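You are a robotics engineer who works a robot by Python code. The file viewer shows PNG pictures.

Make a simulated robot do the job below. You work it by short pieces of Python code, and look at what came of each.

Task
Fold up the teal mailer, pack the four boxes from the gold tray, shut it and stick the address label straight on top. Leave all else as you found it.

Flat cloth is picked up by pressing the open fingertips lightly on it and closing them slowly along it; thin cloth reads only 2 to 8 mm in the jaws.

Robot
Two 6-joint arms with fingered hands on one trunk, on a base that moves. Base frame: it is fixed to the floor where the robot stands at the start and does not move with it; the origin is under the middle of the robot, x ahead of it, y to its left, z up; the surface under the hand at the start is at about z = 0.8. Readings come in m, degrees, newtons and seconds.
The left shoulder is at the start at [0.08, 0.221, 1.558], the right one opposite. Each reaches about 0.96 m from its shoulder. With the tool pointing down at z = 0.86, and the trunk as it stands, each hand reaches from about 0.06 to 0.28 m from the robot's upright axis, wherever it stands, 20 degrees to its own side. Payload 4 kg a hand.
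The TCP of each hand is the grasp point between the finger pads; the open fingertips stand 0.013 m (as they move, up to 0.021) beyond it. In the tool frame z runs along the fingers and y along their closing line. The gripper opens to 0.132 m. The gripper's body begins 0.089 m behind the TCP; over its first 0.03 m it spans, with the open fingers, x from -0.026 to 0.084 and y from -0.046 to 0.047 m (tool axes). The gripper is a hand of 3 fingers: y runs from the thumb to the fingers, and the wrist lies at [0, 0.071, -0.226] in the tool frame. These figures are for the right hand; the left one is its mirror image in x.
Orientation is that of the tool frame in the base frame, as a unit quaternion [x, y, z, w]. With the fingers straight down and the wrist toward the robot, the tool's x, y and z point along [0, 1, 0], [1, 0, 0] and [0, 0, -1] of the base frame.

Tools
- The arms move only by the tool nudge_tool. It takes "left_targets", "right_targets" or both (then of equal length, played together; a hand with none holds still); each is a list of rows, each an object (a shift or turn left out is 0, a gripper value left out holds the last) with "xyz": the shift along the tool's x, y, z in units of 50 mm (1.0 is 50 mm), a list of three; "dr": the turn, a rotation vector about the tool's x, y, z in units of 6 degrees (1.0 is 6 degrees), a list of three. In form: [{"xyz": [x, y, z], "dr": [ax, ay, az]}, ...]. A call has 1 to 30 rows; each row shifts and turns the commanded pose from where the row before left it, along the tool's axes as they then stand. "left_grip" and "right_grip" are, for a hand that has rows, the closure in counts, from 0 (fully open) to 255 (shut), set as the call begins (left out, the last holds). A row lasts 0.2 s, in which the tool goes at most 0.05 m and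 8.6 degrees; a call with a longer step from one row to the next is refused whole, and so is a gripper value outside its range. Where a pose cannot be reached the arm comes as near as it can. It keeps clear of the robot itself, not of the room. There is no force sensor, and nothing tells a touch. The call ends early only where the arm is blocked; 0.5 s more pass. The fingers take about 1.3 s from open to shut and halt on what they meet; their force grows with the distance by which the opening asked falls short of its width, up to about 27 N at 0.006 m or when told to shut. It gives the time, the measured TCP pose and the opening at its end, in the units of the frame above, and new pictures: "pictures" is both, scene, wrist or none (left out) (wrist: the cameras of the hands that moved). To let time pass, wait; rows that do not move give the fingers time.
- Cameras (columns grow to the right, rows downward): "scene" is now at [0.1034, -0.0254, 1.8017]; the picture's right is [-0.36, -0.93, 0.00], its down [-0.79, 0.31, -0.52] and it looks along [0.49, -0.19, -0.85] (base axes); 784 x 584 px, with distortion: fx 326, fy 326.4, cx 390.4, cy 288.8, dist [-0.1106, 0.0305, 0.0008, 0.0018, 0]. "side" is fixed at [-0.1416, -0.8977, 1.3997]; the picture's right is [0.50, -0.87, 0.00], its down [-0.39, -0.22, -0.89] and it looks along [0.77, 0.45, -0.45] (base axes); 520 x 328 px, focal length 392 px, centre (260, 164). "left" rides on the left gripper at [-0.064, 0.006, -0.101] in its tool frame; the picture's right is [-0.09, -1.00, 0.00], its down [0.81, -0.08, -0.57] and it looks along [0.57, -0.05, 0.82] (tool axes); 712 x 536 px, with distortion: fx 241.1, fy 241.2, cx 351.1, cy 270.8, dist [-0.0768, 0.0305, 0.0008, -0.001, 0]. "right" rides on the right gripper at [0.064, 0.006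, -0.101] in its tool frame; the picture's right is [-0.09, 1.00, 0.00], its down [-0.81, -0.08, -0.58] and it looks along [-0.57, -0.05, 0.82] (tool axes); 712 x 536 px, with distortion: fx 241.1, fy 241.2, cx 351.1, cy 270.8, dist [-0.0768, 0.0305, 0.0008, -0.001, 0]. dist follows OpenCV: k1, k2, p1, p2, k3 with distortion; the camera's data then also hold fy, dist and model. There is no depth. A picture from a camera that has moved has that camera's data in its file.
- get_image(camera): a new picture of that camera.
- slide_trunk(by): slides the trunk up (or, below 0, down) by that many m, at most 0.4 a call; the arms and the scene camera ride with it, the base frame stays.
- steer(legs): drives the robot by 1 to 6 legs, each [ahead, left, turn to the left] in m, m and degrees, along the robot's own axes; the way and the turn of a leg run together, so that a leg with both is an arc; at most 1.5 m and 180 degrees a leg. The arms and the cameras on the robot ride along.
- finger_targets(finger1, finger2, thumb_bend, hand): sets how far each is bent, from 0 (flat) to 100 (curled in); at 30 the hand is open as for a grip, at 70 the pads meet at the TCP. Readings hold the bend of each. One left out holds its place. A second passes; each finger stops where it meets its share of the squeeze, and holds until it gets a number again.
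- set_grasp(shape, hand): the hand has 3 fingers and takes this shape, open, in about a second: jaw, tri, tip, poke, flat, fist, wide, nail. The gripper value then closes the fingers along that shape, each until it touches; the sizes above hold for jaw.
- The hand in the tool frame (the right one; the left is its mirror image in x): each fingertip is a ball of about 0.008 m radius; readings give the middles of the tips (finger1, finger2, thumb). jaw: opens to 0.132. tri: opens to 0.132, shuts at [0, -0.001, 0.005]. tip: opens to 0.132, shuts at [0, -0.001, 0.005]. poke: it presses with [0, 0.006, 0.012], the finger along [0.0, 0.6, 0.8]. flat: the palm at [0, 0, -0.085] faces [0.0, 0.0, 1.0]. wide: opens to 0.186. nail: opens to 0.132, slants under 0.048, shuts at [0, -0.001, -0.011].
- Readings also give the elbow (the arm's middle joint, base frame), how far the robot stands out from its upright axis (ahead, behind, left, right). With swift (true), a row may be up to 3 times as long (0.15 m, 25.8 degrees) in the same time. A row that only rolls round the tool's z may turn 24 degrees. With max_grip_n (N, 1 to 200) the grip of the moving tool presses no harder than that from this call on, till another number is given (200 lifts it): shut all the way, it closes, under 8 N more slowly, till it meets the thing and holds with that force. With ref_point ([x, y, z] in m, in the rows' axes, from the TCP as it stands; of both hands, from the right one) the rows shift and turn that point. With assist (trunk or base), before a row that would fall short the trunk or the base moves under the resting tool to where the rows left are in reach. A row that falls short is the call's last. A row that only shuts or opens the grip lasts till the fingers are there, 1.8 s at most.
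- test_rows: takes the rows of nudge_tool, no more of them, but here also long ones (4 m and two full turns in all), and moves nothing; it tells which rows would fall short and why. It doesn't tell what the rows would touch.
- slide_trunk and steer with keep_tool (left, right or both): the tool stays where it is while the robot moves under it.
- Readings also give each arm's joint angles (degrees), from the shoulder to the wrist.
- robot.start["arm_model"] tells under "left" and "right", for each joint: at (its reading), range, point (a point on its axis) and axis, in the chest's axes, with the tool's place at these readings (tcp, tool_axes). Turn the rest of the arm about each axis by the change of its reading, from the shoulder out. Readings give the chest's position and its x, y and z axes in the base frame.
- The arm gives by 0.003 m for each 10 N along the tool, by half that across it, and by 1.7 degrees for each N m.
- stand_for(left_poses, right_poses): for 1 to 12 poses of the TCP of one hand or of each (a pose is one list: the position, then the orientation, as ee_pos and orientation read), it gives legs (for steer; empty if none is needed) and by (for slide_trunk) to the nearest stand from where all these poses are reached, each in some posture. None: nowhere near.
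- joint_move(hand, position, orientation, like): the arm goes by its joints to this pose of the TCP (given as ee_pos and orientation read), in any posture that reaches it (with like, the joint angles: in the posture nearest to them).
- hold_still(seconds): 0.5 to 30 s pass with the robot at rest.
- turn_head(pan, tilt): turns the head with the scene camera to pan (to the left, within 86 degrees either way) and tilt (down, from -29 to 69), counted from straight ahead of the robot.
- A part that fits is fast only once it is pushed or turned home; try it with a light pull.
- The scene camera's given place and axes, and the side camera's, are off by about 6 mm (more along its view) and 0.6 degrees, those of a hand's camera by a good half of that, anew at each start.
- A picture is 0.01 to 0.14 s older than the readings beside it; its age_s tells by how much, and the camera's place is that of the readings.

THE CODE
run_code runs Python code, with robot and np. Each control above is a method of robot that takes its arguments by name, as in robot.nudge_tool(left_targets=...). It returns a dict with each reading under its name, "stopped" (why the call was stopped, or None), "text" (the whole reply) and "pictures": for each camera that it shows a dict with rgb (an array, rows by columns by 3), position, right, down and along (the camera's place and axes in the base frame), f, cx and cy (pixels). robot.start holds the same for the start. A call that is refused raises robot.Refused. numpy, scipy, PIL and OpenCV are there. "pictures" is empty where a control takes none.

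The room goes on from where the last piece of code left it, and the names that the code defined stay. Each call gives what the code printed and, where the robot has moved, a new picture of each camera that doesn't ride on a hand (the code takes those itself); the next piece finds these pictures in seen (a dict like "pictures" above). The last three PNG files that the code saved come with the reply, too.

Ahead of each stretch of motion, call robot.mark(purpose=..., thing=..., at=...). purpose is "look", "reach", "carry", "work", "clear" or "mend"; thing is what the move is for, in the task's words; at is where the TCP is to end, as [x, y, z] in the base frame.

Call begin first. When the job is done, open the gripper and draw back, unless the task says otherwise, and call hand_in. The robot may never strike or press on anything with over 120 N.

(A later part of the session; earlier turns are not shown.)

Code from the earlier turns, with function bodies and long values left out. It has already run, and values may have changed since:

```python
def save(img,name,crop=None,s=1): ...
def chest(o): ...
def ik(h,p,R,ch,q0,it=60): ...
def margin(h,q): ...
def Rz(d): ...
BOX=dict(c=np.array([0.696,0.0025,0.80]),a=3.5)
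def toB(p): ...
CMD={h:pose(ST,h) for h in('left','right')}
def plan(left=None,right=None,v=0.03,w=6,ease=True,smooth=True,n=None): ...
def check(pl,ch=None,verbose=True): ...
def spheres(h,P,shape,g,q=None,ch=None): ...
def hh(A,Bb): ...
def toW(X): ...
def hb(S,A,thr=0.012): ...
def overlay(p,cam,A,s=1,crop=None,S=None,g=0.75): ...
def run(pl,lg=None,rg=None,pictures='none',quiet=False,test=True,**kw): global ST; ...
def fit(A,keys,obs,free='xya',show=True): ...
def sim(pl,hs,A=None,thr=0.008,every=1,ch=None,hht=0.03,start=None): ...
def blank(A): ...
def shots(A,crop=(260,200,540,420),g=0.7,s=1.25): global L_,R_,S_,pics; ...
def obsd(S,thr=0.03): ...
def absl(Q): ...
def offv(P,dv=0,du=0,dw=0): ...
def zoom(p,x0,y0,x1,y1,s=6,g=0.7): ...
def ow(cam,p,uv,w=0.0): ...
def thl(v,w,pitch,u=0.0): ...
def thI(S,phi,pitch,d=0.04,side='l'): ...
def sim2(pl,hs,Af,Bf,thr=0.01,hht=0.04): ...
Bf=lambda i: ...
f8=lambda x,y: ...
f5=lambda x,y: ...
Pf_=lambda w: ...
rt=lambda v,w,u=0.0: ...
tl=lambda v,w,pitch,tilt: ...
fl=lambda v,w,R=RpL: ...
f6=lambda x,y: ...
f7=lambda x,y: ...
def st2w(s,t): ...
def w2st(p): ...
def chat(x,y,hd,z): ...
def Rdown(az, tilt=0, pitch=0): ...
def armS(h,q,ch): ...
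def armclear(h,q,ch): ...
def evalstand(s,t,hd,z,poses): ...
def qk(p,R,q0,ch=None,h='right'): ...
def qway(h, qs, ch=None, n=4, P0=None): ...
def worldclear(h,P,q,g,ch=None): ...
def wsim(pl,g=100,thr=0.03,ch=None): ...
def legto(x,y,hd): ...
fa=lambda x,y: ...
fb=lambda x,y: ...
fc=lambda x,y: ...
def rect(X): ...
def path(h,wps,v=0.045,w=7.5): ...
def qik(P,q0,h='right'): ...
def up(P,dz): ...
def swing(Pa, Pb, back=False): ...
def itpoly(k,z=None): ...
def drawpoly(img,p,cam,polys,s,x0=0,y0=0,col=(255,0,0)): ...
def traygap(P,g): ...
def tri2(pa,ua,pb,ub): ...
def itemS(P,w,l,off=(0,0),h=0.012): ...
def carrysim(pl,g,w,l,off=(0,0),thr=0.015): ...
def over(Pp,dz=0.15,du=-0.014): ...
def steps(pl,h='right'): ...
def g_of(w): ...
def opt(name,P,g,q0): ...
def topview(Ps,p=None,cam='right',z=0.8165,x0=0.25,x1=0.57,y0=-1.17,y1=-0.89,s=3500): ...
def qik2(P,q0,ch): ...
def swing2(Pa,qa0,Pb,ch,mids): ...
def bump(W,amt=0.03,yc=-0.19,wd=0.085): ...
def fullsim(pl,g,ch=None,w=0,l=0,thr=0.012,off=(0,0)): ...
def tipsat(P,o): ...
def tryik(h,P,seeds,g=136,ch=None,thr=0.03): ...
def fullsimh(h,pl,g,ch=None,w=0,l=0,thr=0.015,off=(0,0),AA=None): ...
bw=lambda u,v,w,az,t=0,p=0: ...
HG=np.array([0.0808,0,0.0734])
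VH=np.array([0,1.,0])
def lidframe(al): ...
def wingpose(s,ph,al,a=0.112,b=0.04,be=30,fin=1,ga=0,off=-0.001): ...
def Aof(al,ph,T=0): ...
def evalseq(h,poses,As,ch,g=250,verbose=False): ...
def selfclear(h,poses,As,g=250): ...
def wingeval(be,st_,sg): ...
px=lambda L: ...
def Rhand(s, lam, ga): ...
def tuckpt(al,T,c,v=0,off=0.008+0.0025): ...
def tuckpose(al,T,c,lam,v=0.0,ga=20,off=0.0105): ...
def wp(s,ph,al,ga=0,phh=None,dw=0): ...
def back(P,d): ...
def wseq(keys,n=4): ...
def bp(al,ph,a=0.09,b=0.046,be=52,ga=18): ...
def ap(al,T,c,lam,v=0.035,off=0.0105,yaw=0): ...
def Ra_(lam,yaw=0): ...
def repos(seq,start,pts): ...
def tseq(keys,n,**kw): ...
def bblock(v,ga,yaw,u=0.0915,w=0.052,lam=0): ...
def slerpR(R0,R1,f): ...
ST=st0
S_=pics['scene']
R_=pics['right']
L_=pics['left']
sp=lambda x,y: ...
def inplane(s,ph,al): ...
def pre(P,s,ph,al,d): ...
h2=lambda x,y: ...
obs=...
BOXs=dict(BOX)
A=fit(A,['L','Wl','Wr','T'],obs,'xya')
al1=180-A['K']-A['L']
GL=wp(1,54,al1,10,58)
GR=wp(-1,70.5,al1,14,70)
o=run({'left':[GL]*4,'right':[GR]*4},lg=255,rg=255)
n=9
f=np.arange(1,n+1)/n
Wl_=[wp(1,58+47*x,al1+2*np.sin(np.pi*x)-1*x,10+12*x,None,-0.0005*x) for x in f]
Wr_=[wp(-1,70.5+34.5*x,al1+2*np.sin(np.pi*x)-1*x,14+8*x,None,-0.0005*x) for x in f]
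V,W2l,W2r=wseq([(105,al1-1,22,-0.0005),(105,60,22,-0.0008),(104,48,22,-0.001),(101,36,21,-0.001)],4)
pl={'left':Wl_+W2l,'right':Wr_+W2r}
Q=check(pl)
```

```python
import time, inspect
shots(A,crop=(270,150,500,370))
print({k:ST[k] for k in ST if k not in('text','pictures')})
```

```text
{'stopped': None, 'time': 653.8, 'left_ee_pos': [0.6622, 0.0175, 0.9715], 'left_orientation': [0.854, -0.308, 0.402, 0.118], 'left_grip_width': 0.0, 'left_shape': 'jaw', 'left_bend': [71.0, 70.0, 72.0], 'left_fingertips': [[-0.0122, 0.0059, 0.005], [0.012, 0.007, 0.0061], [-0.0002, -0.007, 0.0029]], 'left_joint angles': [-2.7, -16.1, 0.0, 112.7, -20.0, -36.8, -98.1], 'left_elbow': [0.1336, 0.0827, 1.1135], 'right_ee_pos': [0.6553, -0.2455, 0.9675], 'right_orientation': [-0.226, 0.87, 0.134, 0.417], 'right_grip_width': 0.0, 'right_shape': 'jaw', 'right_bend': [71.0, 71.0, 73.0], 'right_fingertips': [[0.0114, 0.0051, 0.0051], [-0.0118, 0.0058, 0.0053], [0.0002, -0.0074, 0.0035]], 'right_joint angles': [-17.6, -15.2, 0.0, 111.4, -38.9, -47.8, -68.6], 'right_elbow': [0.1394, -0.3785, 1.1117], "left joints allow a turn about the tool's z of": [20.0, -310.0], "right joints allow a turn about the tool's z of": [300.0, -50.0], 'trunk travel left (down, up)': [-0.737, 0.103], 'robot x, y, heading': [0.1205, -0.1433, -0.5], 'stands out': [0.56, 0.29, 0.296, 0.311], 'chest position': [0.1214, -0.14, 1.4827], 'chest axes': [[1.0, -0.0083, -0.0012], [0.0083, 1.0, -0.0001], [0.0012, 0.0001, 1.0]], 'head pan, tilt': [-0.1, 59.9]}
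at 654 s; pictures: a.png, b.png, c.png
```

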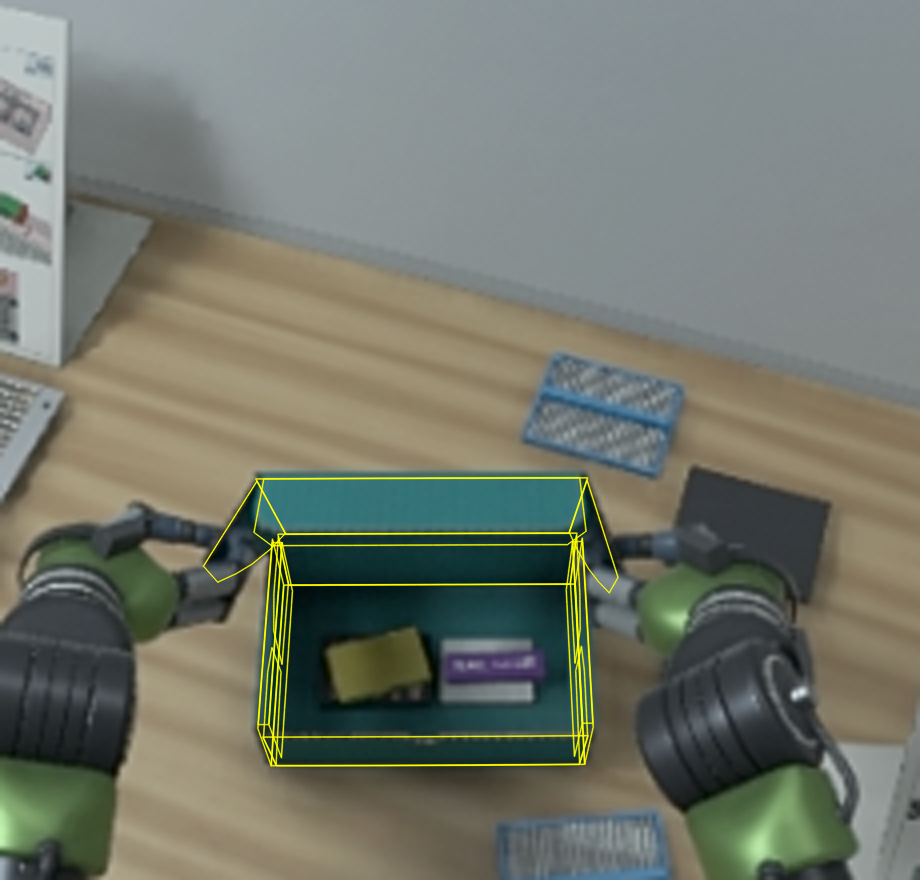

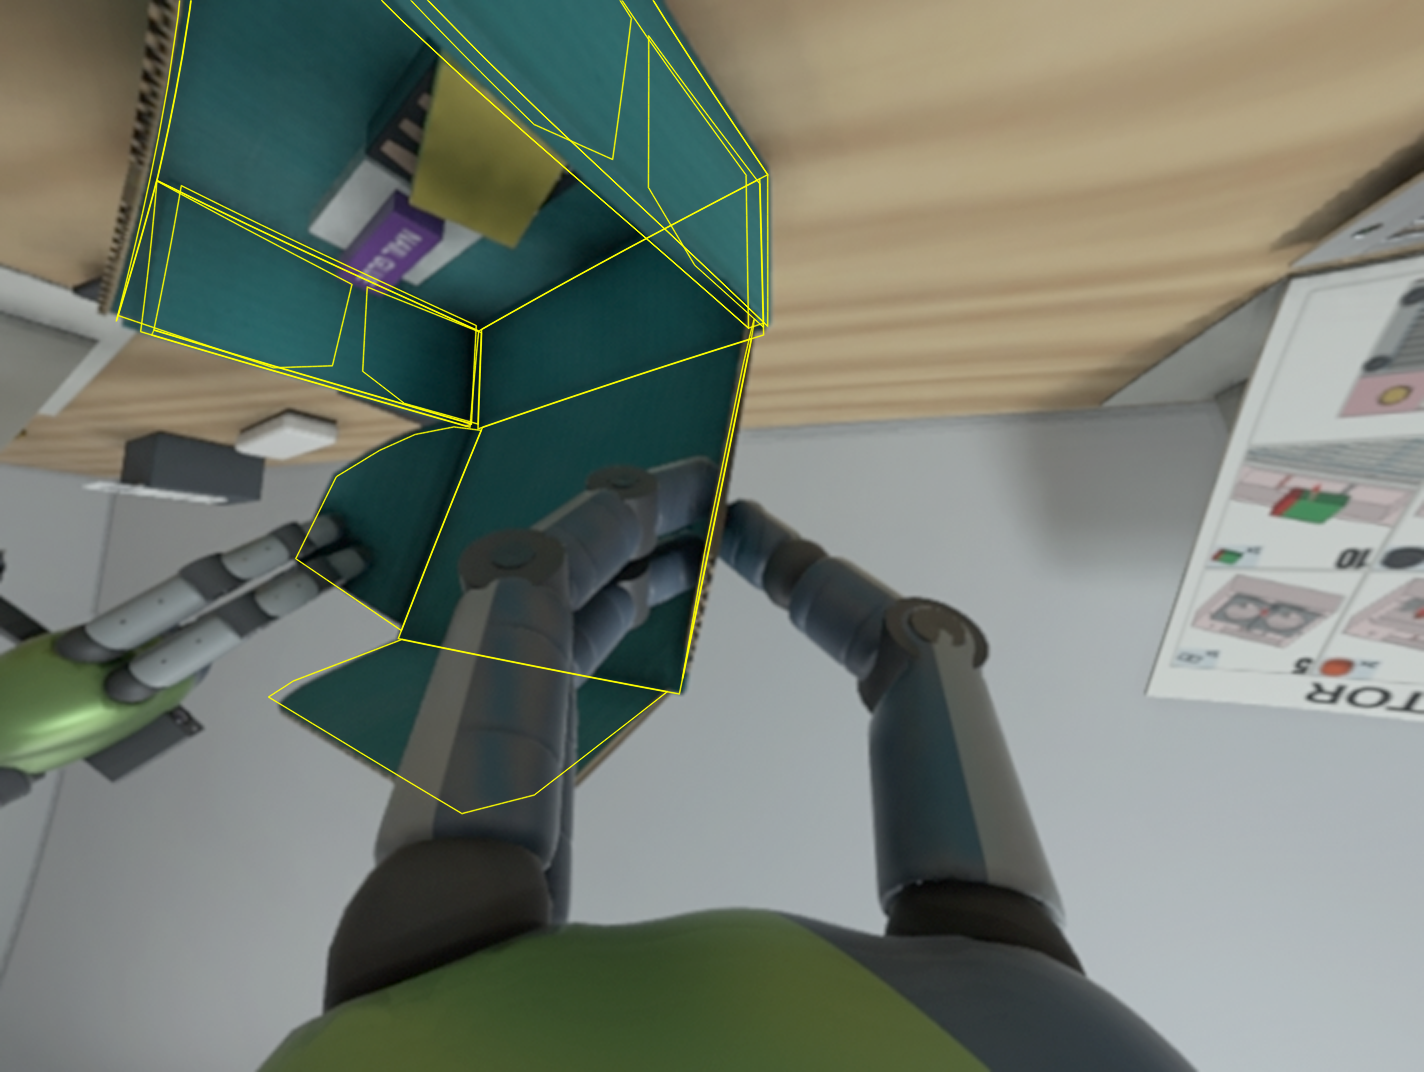

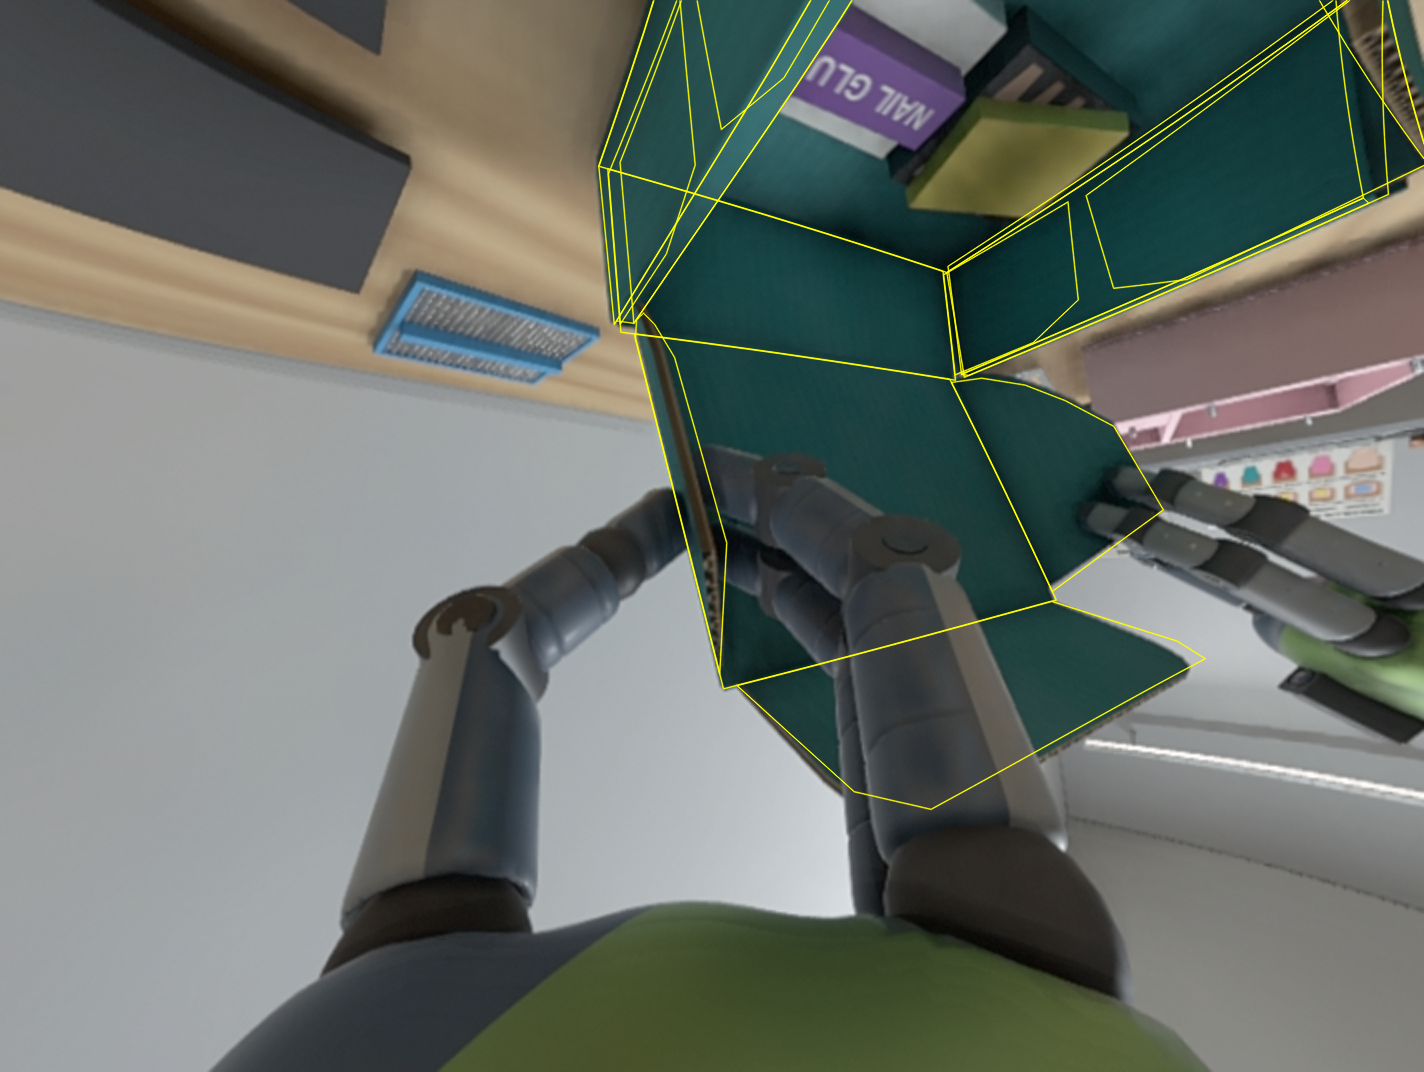

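```python
def wp2(s,ph,al,ga,dw,lag):
    P=wp(s,ph,al,ga,None,dw); tip=P[0]+P[1][:,2]*0.0047
    R=wp(s,ph,al+lag,ga,None,dw)[1]
    return (tip-R[:,2]*0.0047,R)
def wseq2(keys,n):
    K=np.array(keys,float); t=np.linspace(0,len(K)-1,n*(len(K)-1)+1)[1:]
    V=np.stack([np.interp(t,np.arange(len(K)),K[:,i]) for i in range(K.shape[1])],1)
    return V,[wp2(1,*v) for v in V],[wp2(-1,*v) for v in V]
print(len(Wl_),len(Wr_), toB(Wl_[-1][0]), toB(Wr_[-1][0]), toB(W2l[0][0]))
for lagE,alE in((0,39),(5,38),(8,37)):
    V2,L2,R2=wseq2([(105,71.9,22,-0.0005,0),(105,60,22,-0.0008,0),(104,48,22,-0.001,lagE*0.45),(101.5,alE,21,-0.001,lagE)],4)
    pl2={'left':Wl_+L2,'right':Wr_+R2}
    def Af(s):
        i=int(round(s*21))-1
        if i<9: return None
        return Aof(V2[i-9][1],V2[i-9][0],54)
    print('lag',lagE,alE)
    Q=check(pl2)
    for i in (16,18,20):
        s=''
        for h in('left','right'):
            S=spheres(h,pl2[h][i],'jaw',255,Q[h][i]); b=hb(S,Af((i+1)/21),0.02); b.update(obsd(S)); b.pop('Wl',0); b.pop('Wr',0); s+=' %s%s'%(h[0],b)
        print(i,V2[i-9][1].round(1),s.replace("'",""))
```

```text
9 9 [0.00534357 0.0991162  0.16239959] [ 0.00534357 -0.0991162   0.16239959] [0.00080615 0.0991162  0.15829332]
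lag 0 39
left rows 21 min margin 34 max err 0.0000 max joint step 10 end q [ -31.  -17.    0.   80. -100.  -58.   36.]
right rows 21 min margin 36 max err 0.0000 max joint step 6 end q [-41. -13.   0.  76. -95. -65.  34.]
16 48.0  l{T: (13, f20)} r{T: (13, f20)}
18 43.5  l{T: (14, f20)} r{T: (14, f20)}
20 39.0  l{F: (17, f10), T: (14, f20)} r{F: (17, f10), T: (14, f20), filtF: (11, cam)}
lag 5 38
left rows 21 min margin 34 max err 0.0000 max joint step 10 end q [-31. -18.   0.  83. -95. -56.  29.]
right rows 21 min margin 36 max err 0.0000 max joint step 6 end q [-40. -14.   0.  80. -90. -64.  27.]
16 48.0  l{T: (10, f20)} r{T: (10, f20)}
18 43.0  l{T: (9, f20)} r{T: (9, f20)}
20 38.0  l{F: (19, f10), T: (8, f20)} r{F: (19, f10), T: (8, f20), filtF: (18, cam)}
lag 8 37
left rows 21 min margin 34 max err 0.0000 max joint step 10 end q [-31. -19.   0.  85. -92. -55.  26.]
right rows 21 min margin 36 max err 0.0000 max joint step 6 end q [-40. -15.   0.  82. -88. -63.  24.]
16 48.0  l{T: (9, f20)} r{T: (9, f20)}
18 42.5  l{T: (6, f20)} r{T: (6, f20)}
20 37.0  l{F: (19, f10), T: (3, f20), Sl: (20, th2), Pl: (19, f12), Il: (19, f12)} r{F: (19, f10), T: (3, f20), Sr: (20, th2), Pr: (19, f12), Ir: (19, f12), filtF: (20, cam)}
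at 654 s; pictures: none, as the robot has not moved
```

```python
V2,L2,R2=wseq2([(105,71.9,22,-0.0005,0),(105,60,22,-0.0008,0),(104,48,22,-0.001,5*0.45),(101.5,38,21,-0.001,5)],4)
pl={'left':Wl_+L2,'right':Wr_+R2}
robot.mark(purpose='work',thing='teal mailer lid',at=[float(x) for x in R2[-1][0]])
run(pl)
A=Aof(38,99,54); shots(A,crop=(270,170,500,390))
```

```text
left box [-0.0328  0.1022  0.1059] err mm [-0.7  0.5  1.2] deg 0.3 w 0.0003 bend [71.0, 70.0, 73.0]
right box [-0.0335 -0.1029  0.1058] err mm [-1.4 -1.1  1.1] deg 0.4 w 0.0 bend [71.0, 71.0, 69.0]
at 659 s; pictures: scene, side, a.png, b.png, c.png
```

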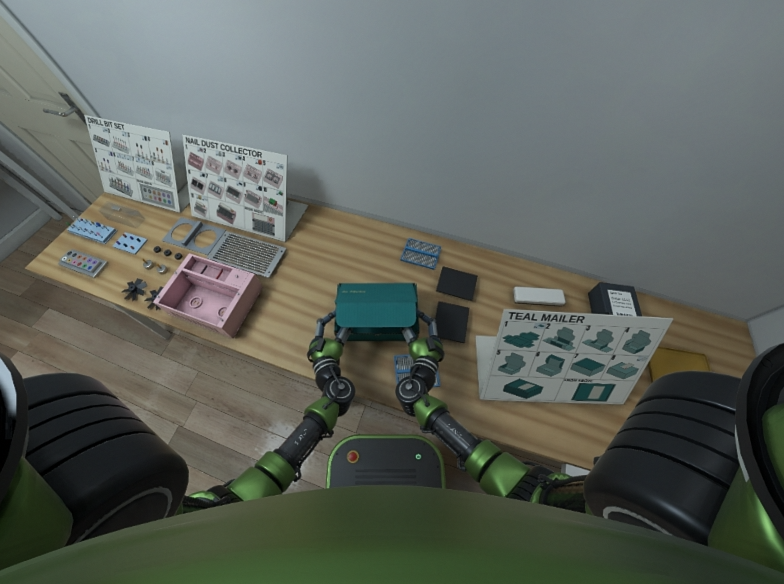

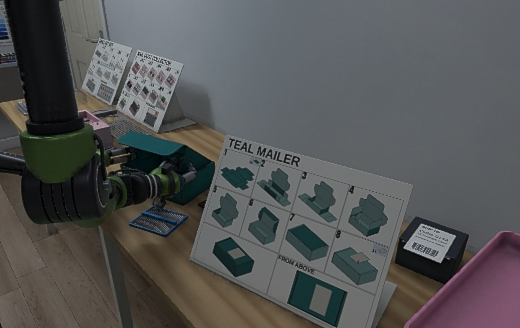

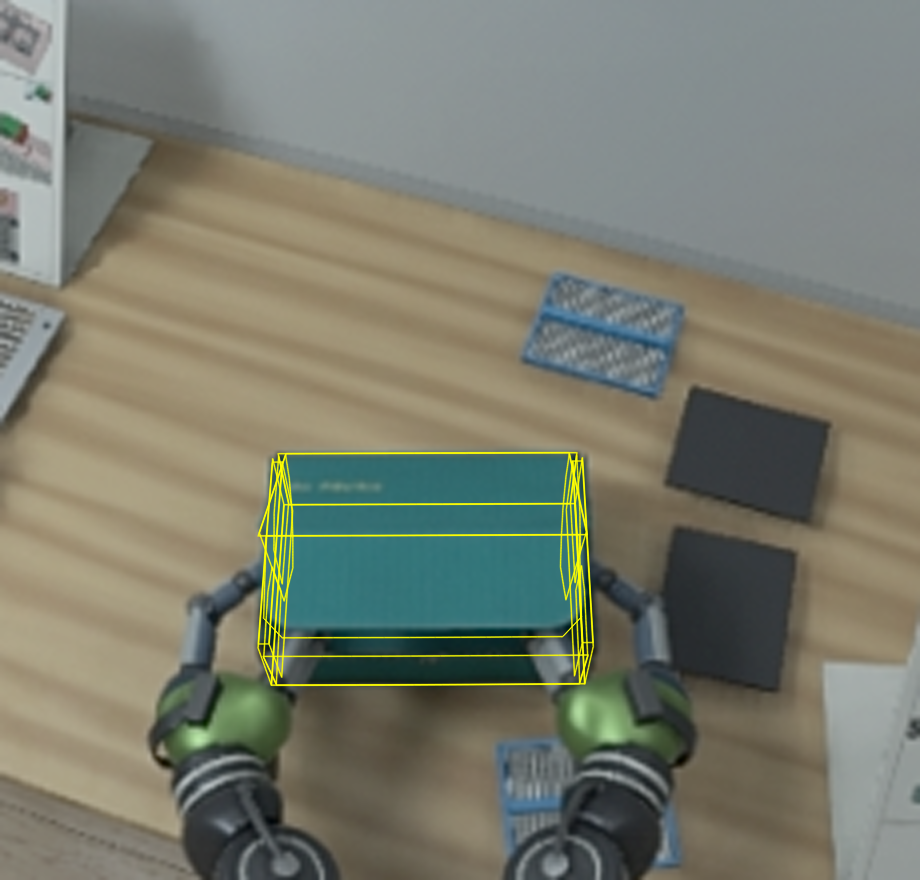

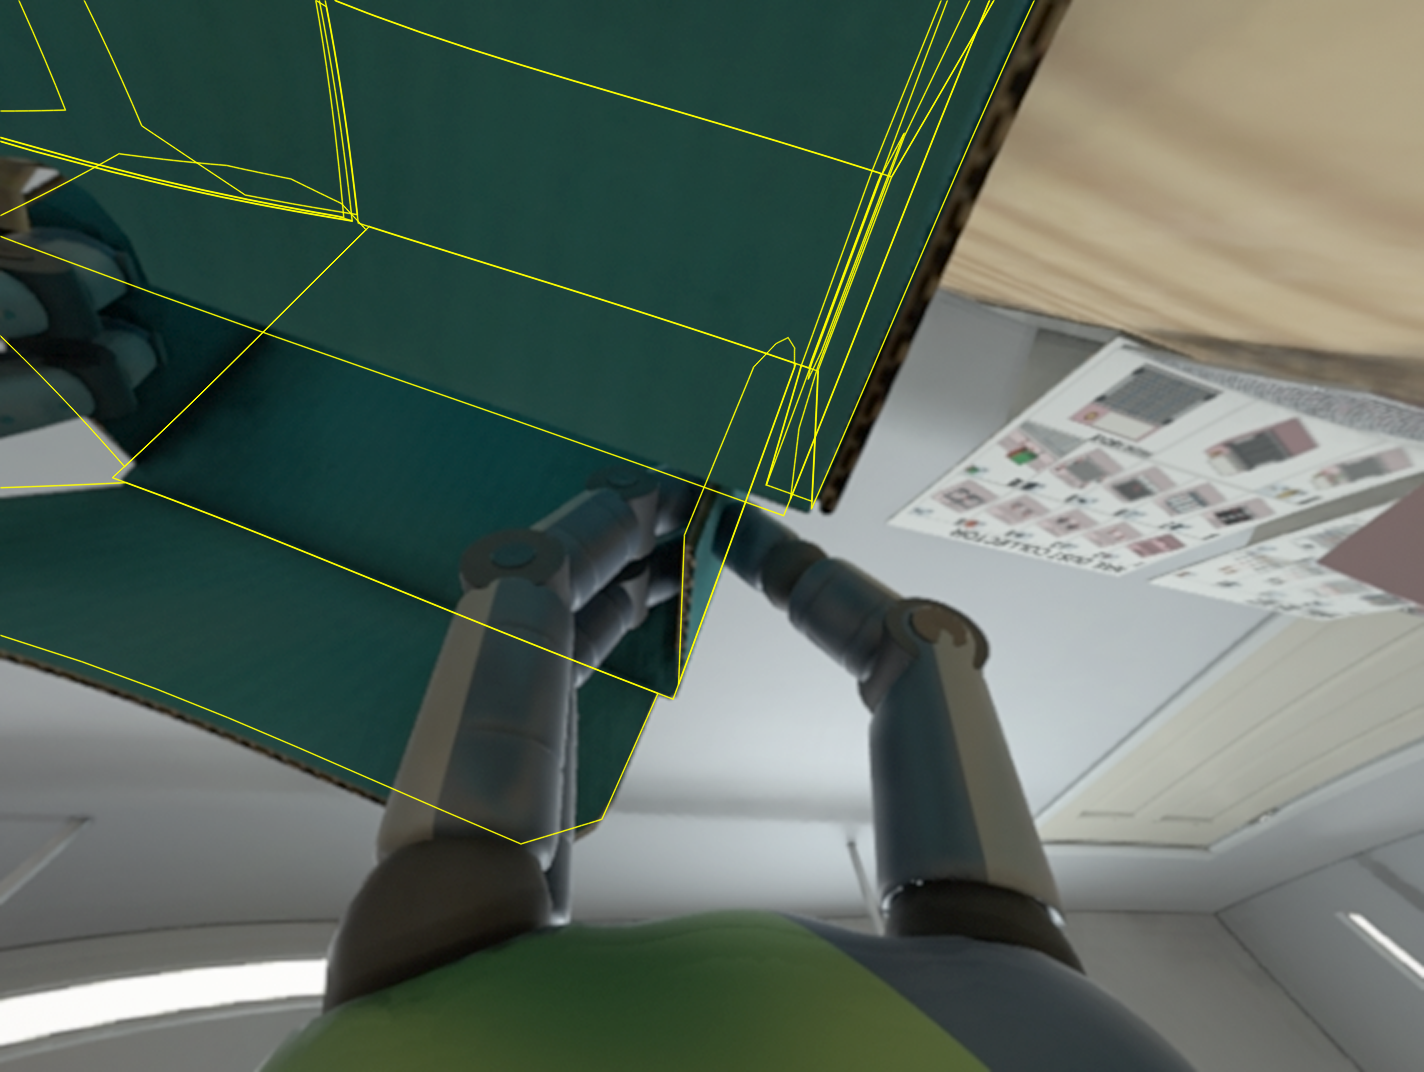

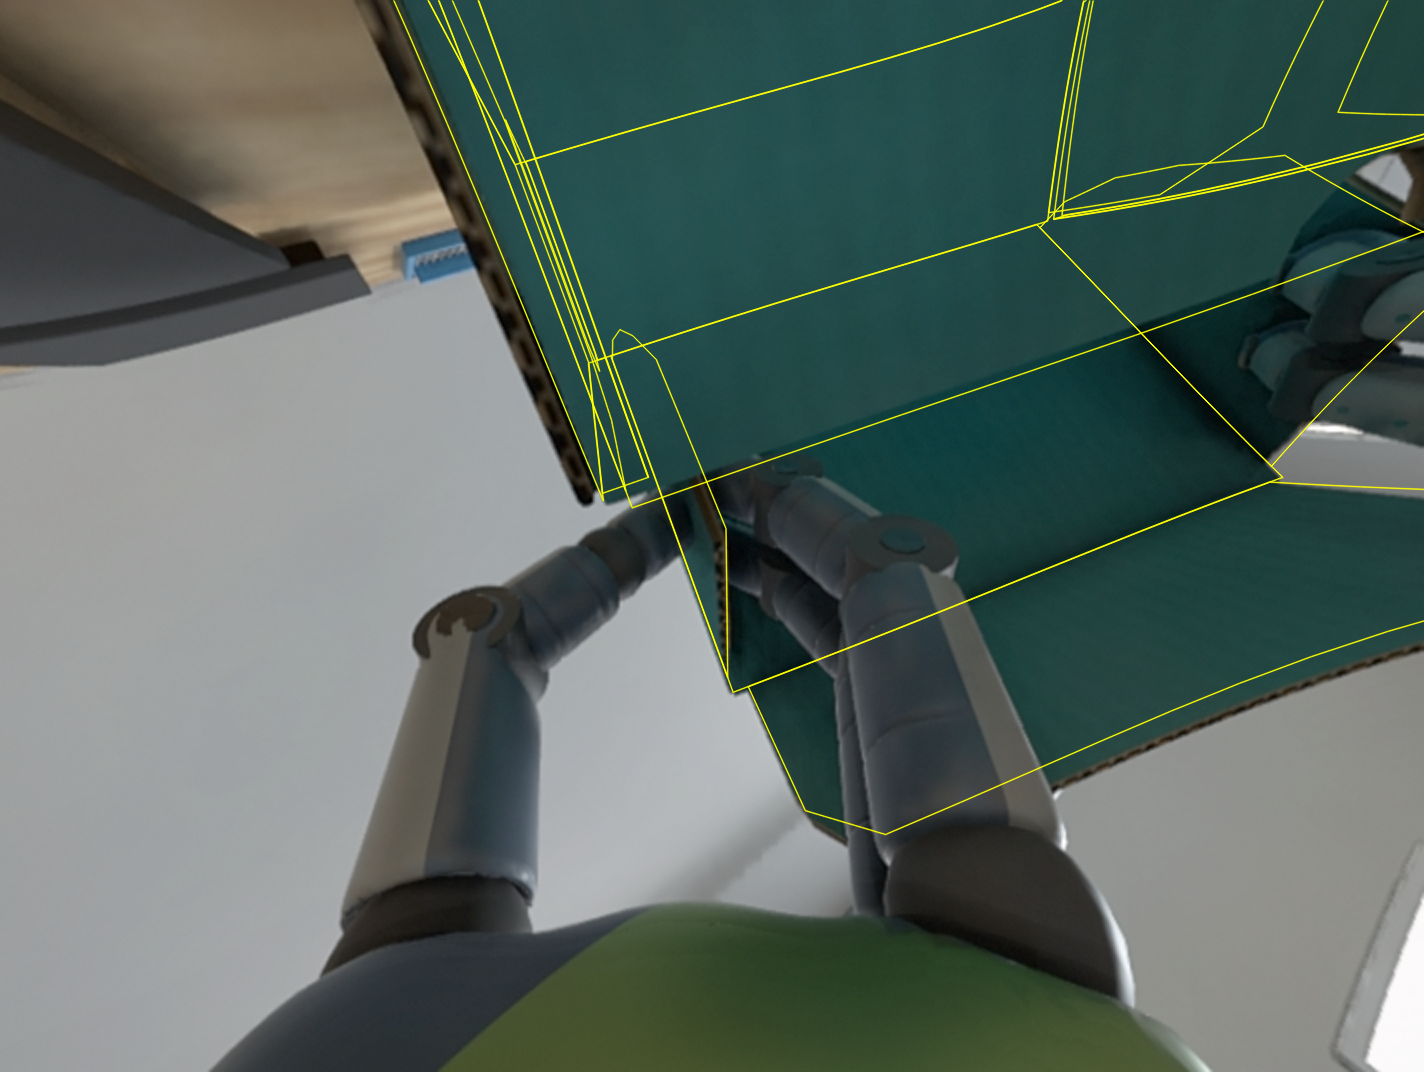

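```python
A=Aof(38.5,98,51)
BALLS=np.array([[0.012,0.001,0.003],[-0.012,0.001,0.003],[0,0.0015,0.0003]])
def lidpress(al,r,v,R,gap=0.0):
    # pose whose lowest fingertip ball just touches the lid's outer face at lever r
    h,m=lidframe(al); n=Rz(BOX['a'])@(-m)
    o=BALLS@R.T; i=np.argmin(o@n)
    return (toW(HG+r*h+v*VH-m*(0.003+0.008+gap))-o[i],R)
q0=np.array(ST['right_joint angles'])
for v in(-0.03,-0.05):
  for lam in(-15,-5,5,15):
    for ga in(25,35,45):
        P=lidpress(38.5,0.055,v,Rhand(-1,lam,ga))
        q,e=ik('right',P[0],P[1],chest(ST),np.array([-10,-15,0,100,-60,-40,-60.]))
        S=spheres('right',P,'jaw',255,q)
        m=np.array([n not in('f12','f22','th2') for n in S[2]])
        b=hb((S[0][m],S[1][m],list(np.array(S[2])[m])),A,0.03); b={k:(x[0],str(x[1])) for k,x in b.items() if k in('L','T','Wr')}; b.update(obsd(S))
        print(v,lam,ga,'e%.3f m%.0f'%(e,margin('right',q)),q.round(0),str(b).replace("'",""))
print(q0)
```

```text
-0.03 -15 25 e0.000 m11 [ -18.   38.    0.   47.  -10. -104.  -75.] {L: (12, th1)}
-0.03 -15 35 e0.000 m13 [ -14.   35.    0.   51.   -1. -102.  -77.] {L: (6, th1), Wr: (23, th0)}
-0.03 -15 45 e0.000 m16 [-11.  33.   0.  52.   8. -99. -79.] {L: (1, th1), Wr: (13, th0)}
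-0.03 -5 25 e0.000 m13 [ -19.   29.    0.   63.  -13. -102.  -74.] {L: (13, th1)}
-0.03 -5 35 e0.000 m16 [-15.  27.   0.  66.  -4. -99. -76.] {L: (8, th1), Wr: (24, th0)}
-0.03 -5 45 e0.000 m20 [-11.  25.   0.  65.   6. -95. -79.] {L: (3, th1), Wr: (14, th0)}
-0.03 5 25 e0.000 m17 [-21.  22.   0.  75. -16. -98. -71.] {L: (14, th1)}
-0.03 5 35 e0.000 m22 [-16.  20.   0.  76.  -6. -93. -74.] {L: (10, th1), T: (25, cam), Wr: (23, th0)}
-0.03 5 45 e0.000 m26 [-12.  19.   0.  76.   4. -89. -78.] {L: (5, th1), T: (15, cam), Wr: (15, th0)}
-0.03 15 25 e0.000 m24 [-22.  16.   0.  83. -19. -91. -68.] {L: (14, th1), T: (18, cam)}
-0.03 15 35 e0.000 m29 [-18.  14.   0.  84.  -9. -86. -72.] {L: (9, cam), T: (9, cam), Wr: (17, cam)}
-0.03 15 45 e0.000 m34 [-13.  13.   0.  83.   2. -81. -78.] {L: (-1, cam), T: (-1, cam), Wr: (1, cam)}
-0.05 -15 25 e0.000 m11 [ -16.   37.    0.   50.  -11. -104.  -77.] {L: (12, th1), Wr: (22, th1)}
-0.05 -15 35 e0.000 m13 [ -12.   34.    0.   52.   -2. -102.  -79.] {L: (6, th1), Wr: (16, th1)}
-0.05 -15 45 e0.000 m16 [ -9.  32.   0.  53.   7. -99. -81.] {L: (1, th1), Wr: (9, th1)}
-0.05 -5 25 e0.000 m13 [ -17.   28.    0.   65.  -13. -102.  -76.] {L: (13, th1), Wr: (23, th1)}
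-0.05 -5 35 e0.000 m16 [-13.  26.   0.  67.  -4. -99. -78.] {L: (8, th1), Wr: (17, th1)}
-0.05 -5 45 e0.000 m20 [ -9.  25.   0.  66.   6. -95. -81.] {L: (3, th1), Wr: (10, th1)}
-0.05 5 25 e0.000 m17 [-19.  21.   0.  77. -16. -98. -73.] {L: (14, th1), Wr: (23, th1)}
-0.05 5 35 e0.000 m22 [-14.  19.   0.  78.  -6. -93. -77.] {L: (10, th1), T: (25, cam), Wr: (18, th1)}
-0.05 5 45 e0.000 m26 [-10.  18.   0.  76.   4. -89. -81.] {L: (5, th1), T: (22, cam), Wr: (11, th1)}
-0.05 15 25 e0.000 m24 [-20.  15.   0.  85. -19. -91. -70.] {L: (14, th1), T: (18, cam), Wr: (23, th1)}
-0.05 15 35 e0.000 m29 [-15.  13.   0.  86.  -9. -86. -75.] {L: (9, cam), T: (10, cam), Wr: (12, cam)}
-0.05 15 45 e0.000 m34 [-11.  12.   0.  84.   2. -81. -81.] {L: (6, cam), T: (10, cam), Wr: (8, cam)}
[-40.9 -14.9   0.   80.7 -90.9 -64.4  28.1]
at 659 s; pictures: none, as the robot has not moved
```

```python
print([ (w,g_of(w)) for w in(0.012,0.02,0.028,0.04)])
AR=dict(A); AR['Wr']=90
P0=CMD['right']; RP=Rhand(-1,4,26)
PC=lidpress(38.5,0.055,-0.035,RP)
print(toB(P0[0]),toB(PC[0]))
B=lambda u,v,w: toW(np.array([u,v,w]))
P1=(P0[0]+Rz(BOX['a'])@np.array([-0.022,-0.003,0.002]),P0[1])
P2=(P0[0]+Rz(BOX['a'])@np.array([-0.047,-0.012,0.006]),slerpR(P0[1],RP,0.04))
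P3=(B(-0.088,-0.150,0.125),slerpR(P0[1],RP,0.15))
plA=plan(right=[P1,P2,P3],v=0.014,w=4,ease=False)
sim(plA,{'left':('jaw',255,255),'right':('jaw',255,205)},AR,thr=0.012)
```

```text
[(0.012, 236), (0.02, 220), (0.028, 204), (0.04, 179)]
[-0.03201275 -0.10173276  0.10470379] [ 0.05641747 -0.03721391  0.11933658]
right rows 7 min margin 37 max err 0.0001 max joint step 6 end q [-35. -29.   0. 102. -76. -56.   7.]
0  R{T: (11, f20), Wr: (5, th2), filtF: (19, cam)}
1  R{Wr: (10, th2)}
2  R{T: (11, f21)}
3  R{T: (10, f21)}
4  R{T: (7, f21)}
5  R{T: (10, f21)}
at 659 s; pictures: none, as the robot has not moved
```

```python
P2=(P0[0]+Rz(BOX['a'])@np.array([-0.045,-0.014,0.003]),slerpR(P0[1],RP,0.02))
P3=(B(-0.078,-0.155,0.120),slerpR(P0[1],RP,0.12))
plA=plan(right=[P1,P2,P3],v=0.014,w=4,ease=False)
sim(plA,{'left':('jaw',255,255),'right':('jaw',255,208)},AR,thr=0.014)
h_,m_=lidframe(38.5); nW=Rz(BOX['a'])@(-m_)
P4=(B(-0.03,-0.165,0.160),slerpR(P0[1],RP,0.45))
P5=(B(0.04,-0.115,0.168),slerpR(P0[1],RP,0.85))
P6=(PC[0]+nW*0.028+[0,-0.008,0],RP)
P7=(PC[0]+nW*0.004,RP)
def fullsimh2(pls,gs,A,thr=0.014):
    global ST
    c0=dict(CMD); s0=ST; ST=dict(ST); out=[]
    try:
        for mk,(gl,gr) in zip(pls,gs):
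            pl=mk(); out.append(pl)
            sim(pl,{'left':('jaw',)+gl,'right':('jaw',)+gr},A,thr=thr)
            Q=check(pl,verbose=False)
            for h in pl: CMD[h]=pl[h][-1]; ST[h+'_joint angles']=Q[h][-1]
    finally:
        CMD.update(c0); ST=s0
    return out
plA,plB=fullsimh2([lambda:plA,lambda:plan(right=[P4,P5,P6,P7],v=0.03,w=7)],[((255,255),(255,208)),((255,255),(208,255))],AR,0.02)
```

```text
right rows 7 min margin 39 max err 0.0002 max joint step 6 end q [-33. -27.   0.  99. -80. -54.  11.]
0  R{T: (10, f20), Wr: (5, th2), filtF: (19, cam)}
1  R{T: (12, f20), Wr: (9, th2)}
2  R{T: (14, f21)}
3  R{T: (13, f21)}
4  R{T: (11, f21)}
5  R{T: (13, f21)}
right rows 7 min margin 39 max err 0.0002 max joint step 6 end q [-33. -27.   0.  99. -80. -54.  11.]
0  R{T: (10, f20), Wr: (5, th2), filtF: (19, cam)}
1  R{T: (12, f20), Wr: (9, th2)}
2  R{T: (14, f21), Wr: (17, th2)}
3  R{F: (20, f12), T: (13, f21)}
4  R{T: (11, f21), Wr: (19, f12)}
5  R{T: (13, f21)}
6  R{T: (19, f21)}
right rows 14 min margin 15 max err 0.0001 max joint step 16 end q [-20.  23.   0.  74. -15. -98. -72.]
13  R{L: (8, f12)}
at 659 s; pictures: none, as the robot has not moved
```

```python
robot.mark(purpose='reach',thing='teal mailer lid',at=[float(x) for x in P7[0]])
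run(plA,rg=208)
A=Aof(38.5,98,51); A['Wr']=90; shots(A,crop=(270,170,500,390))
```

```text
right box [-0.0796 -0.1555  0.1204] err mm [-1.6 -0.5  0.4] deg 0.3 w 0.0237 bend [63.0, 63.0, 63.0]
at 661 s; pictures: scene, side, a.png, b.png, c.png
```

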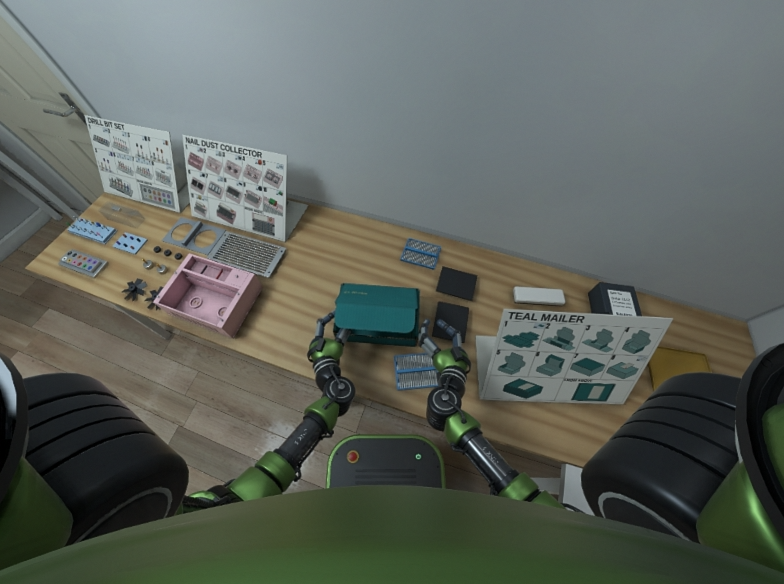

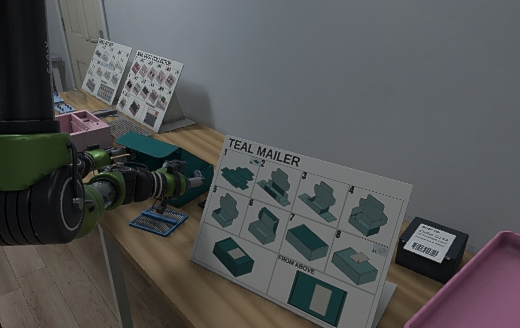

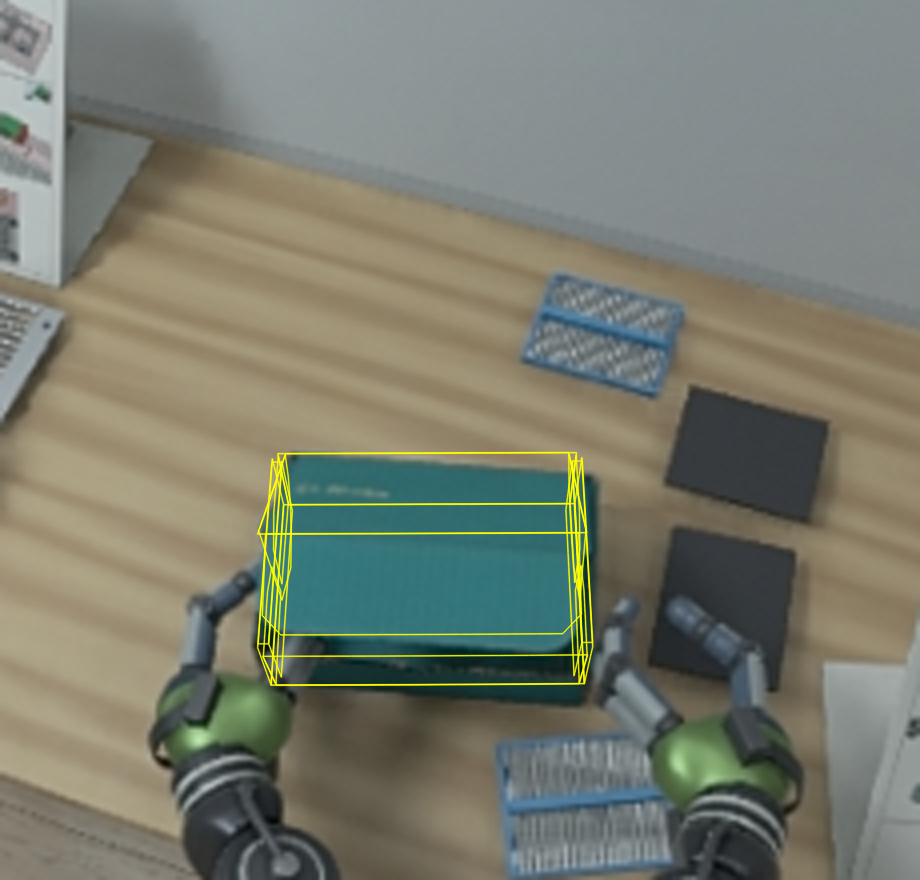

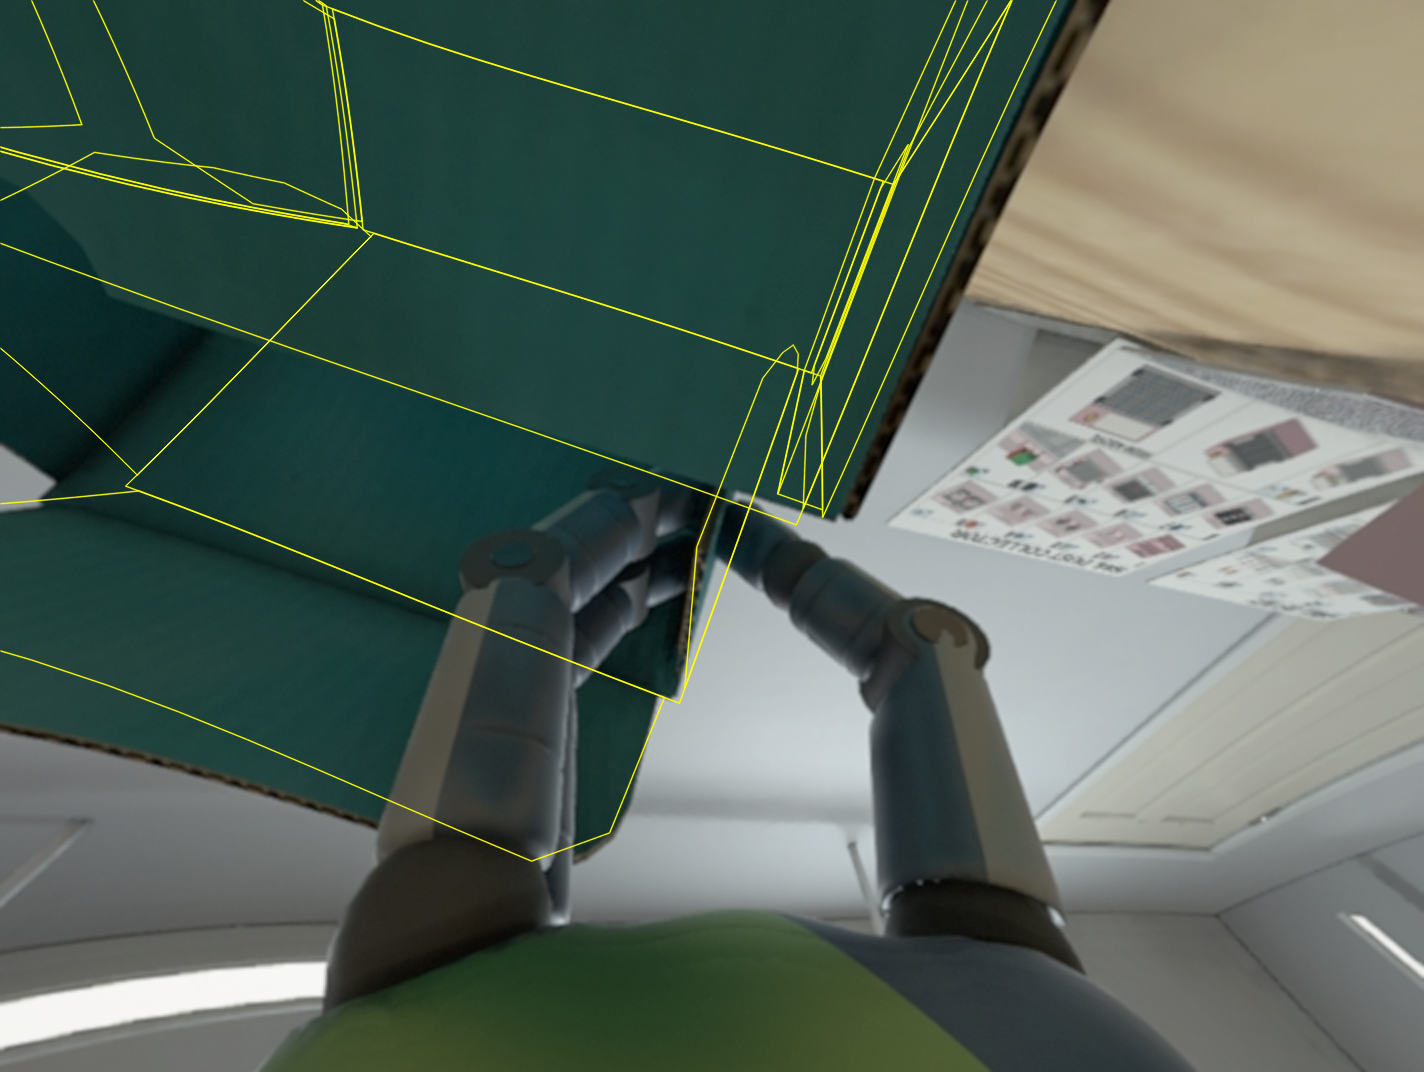

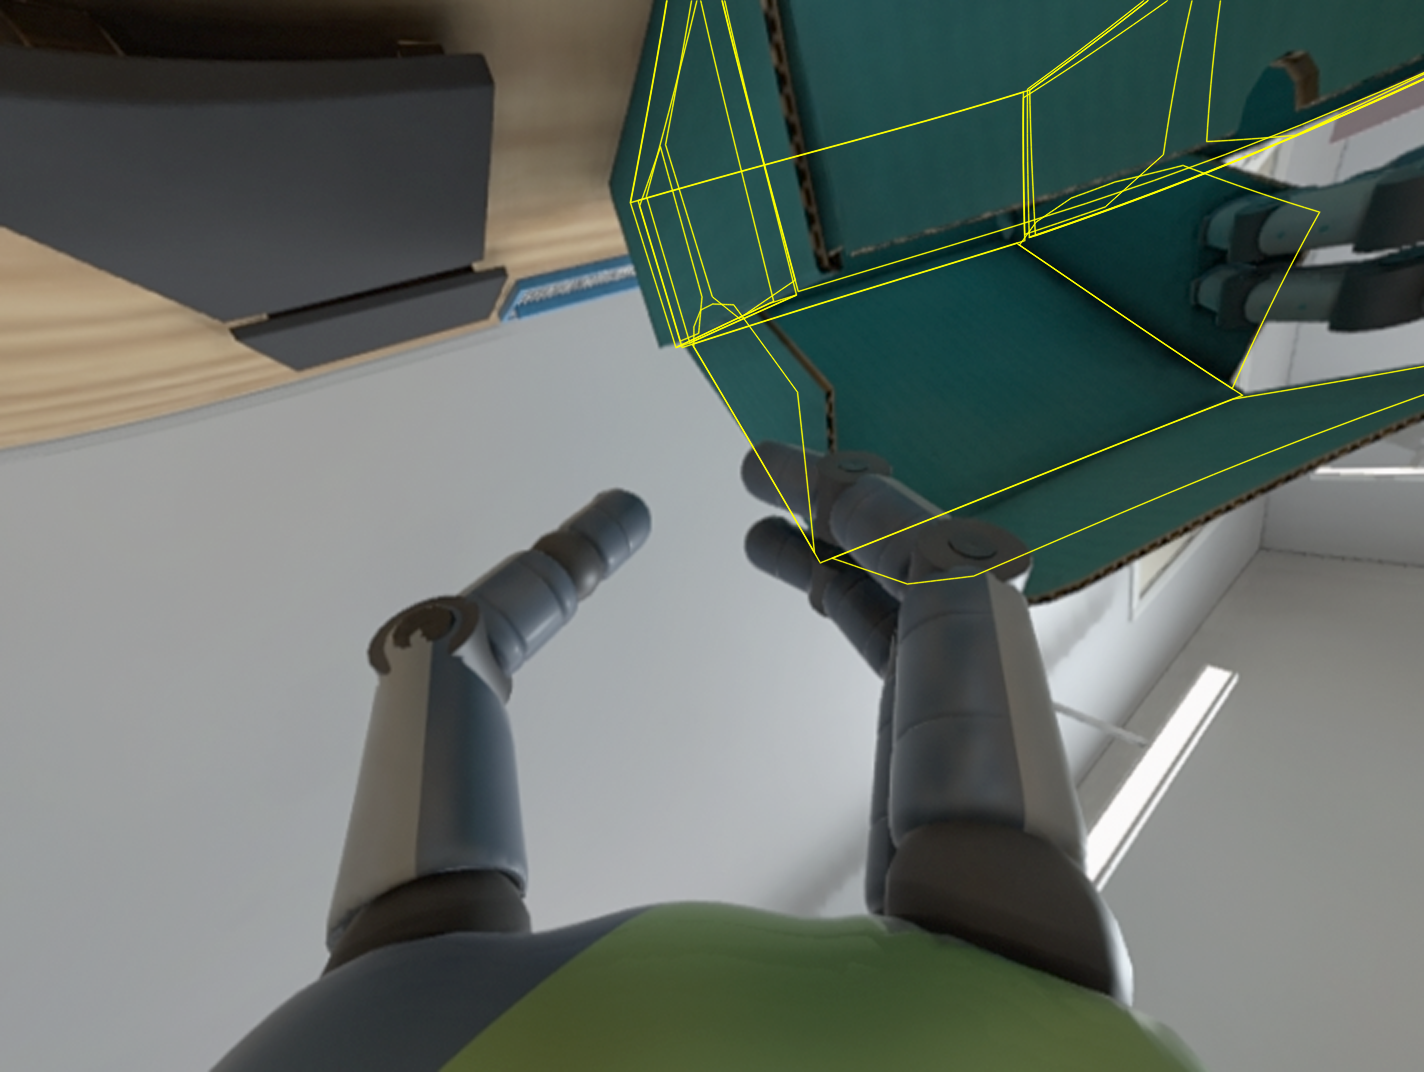

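```python
Pn=blank(A)
for k in('L','T','F','Wr','Sr'): print(k,Pn[k].round(3).tolist())
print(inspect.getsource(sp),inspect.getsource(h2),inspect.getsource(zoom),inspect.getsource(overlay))
save(overlay(S_,'scene',{},8,(325,275,435,355)) if False else zoom(S_,(325,275,435,355),10),'a.png')
```

```text
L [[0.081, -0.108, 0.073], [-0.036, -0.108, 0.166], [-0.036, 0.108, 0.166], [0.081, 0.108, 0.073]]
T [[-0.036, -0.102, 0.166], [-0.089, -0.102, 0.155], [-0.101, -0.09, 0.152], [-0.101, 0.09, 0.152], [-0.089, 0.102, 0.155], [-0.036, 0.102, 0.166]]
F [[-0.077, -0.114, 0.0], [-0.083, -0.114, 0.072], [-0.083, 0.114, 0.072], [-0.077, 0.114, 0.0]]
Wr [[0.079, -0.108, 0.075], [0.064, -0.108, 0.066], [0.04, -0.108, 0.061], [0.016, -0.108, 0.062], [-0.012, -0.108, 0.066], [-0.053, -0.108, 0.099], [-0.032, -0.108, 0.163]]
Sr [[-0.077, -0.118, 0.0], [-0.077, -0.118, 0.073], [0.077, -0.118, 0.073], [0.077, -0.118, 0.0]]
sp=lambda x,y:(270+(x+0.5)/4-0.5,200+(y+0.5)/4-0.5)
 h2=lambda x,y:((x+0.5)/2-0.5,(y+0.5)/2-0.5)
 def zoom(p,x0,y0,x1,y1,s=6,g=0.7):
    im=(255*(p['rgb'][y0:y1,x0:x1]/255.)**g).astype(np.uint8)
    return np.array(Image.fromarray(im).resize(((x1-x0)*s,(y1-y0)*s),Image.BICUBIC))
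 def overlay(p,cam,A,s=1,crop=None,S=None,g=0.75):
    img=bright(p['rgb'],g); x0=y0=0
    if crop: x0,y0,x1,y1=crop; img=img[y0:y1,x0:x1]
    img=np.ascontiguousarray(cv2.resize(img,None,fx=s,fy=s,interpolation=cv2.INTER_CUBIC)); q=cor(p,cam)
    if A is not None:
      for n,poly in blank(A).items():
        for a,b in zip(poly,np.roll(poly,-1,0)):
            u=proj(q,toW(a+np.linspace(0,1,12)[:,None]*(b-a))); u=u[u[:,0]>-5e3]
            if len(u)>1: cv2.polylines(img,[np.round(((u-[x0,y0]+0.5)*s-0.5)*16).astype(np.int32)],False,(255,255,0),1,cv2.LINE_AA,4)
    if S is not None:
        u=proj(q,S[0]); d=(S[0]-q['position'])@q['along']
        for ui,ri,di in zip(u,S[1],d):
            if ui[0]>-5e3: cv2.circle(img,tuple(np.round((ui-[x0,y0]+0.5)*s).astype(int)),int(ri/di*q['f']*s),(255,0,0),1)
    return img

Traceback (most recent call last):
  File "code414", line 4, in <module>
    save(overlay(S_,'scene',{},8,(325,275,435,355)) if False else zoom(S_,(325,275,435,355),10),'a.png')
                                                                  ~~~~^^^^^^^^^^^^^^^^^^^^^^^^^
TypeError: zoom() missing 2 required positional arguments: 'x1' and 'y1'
at 661 s; pictures: none, as the robot has not moved
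```

```python
save(zoom(S_,325,275,435,355,10),'a.png')
```

```text
at 661 s; pictures: a.png
```

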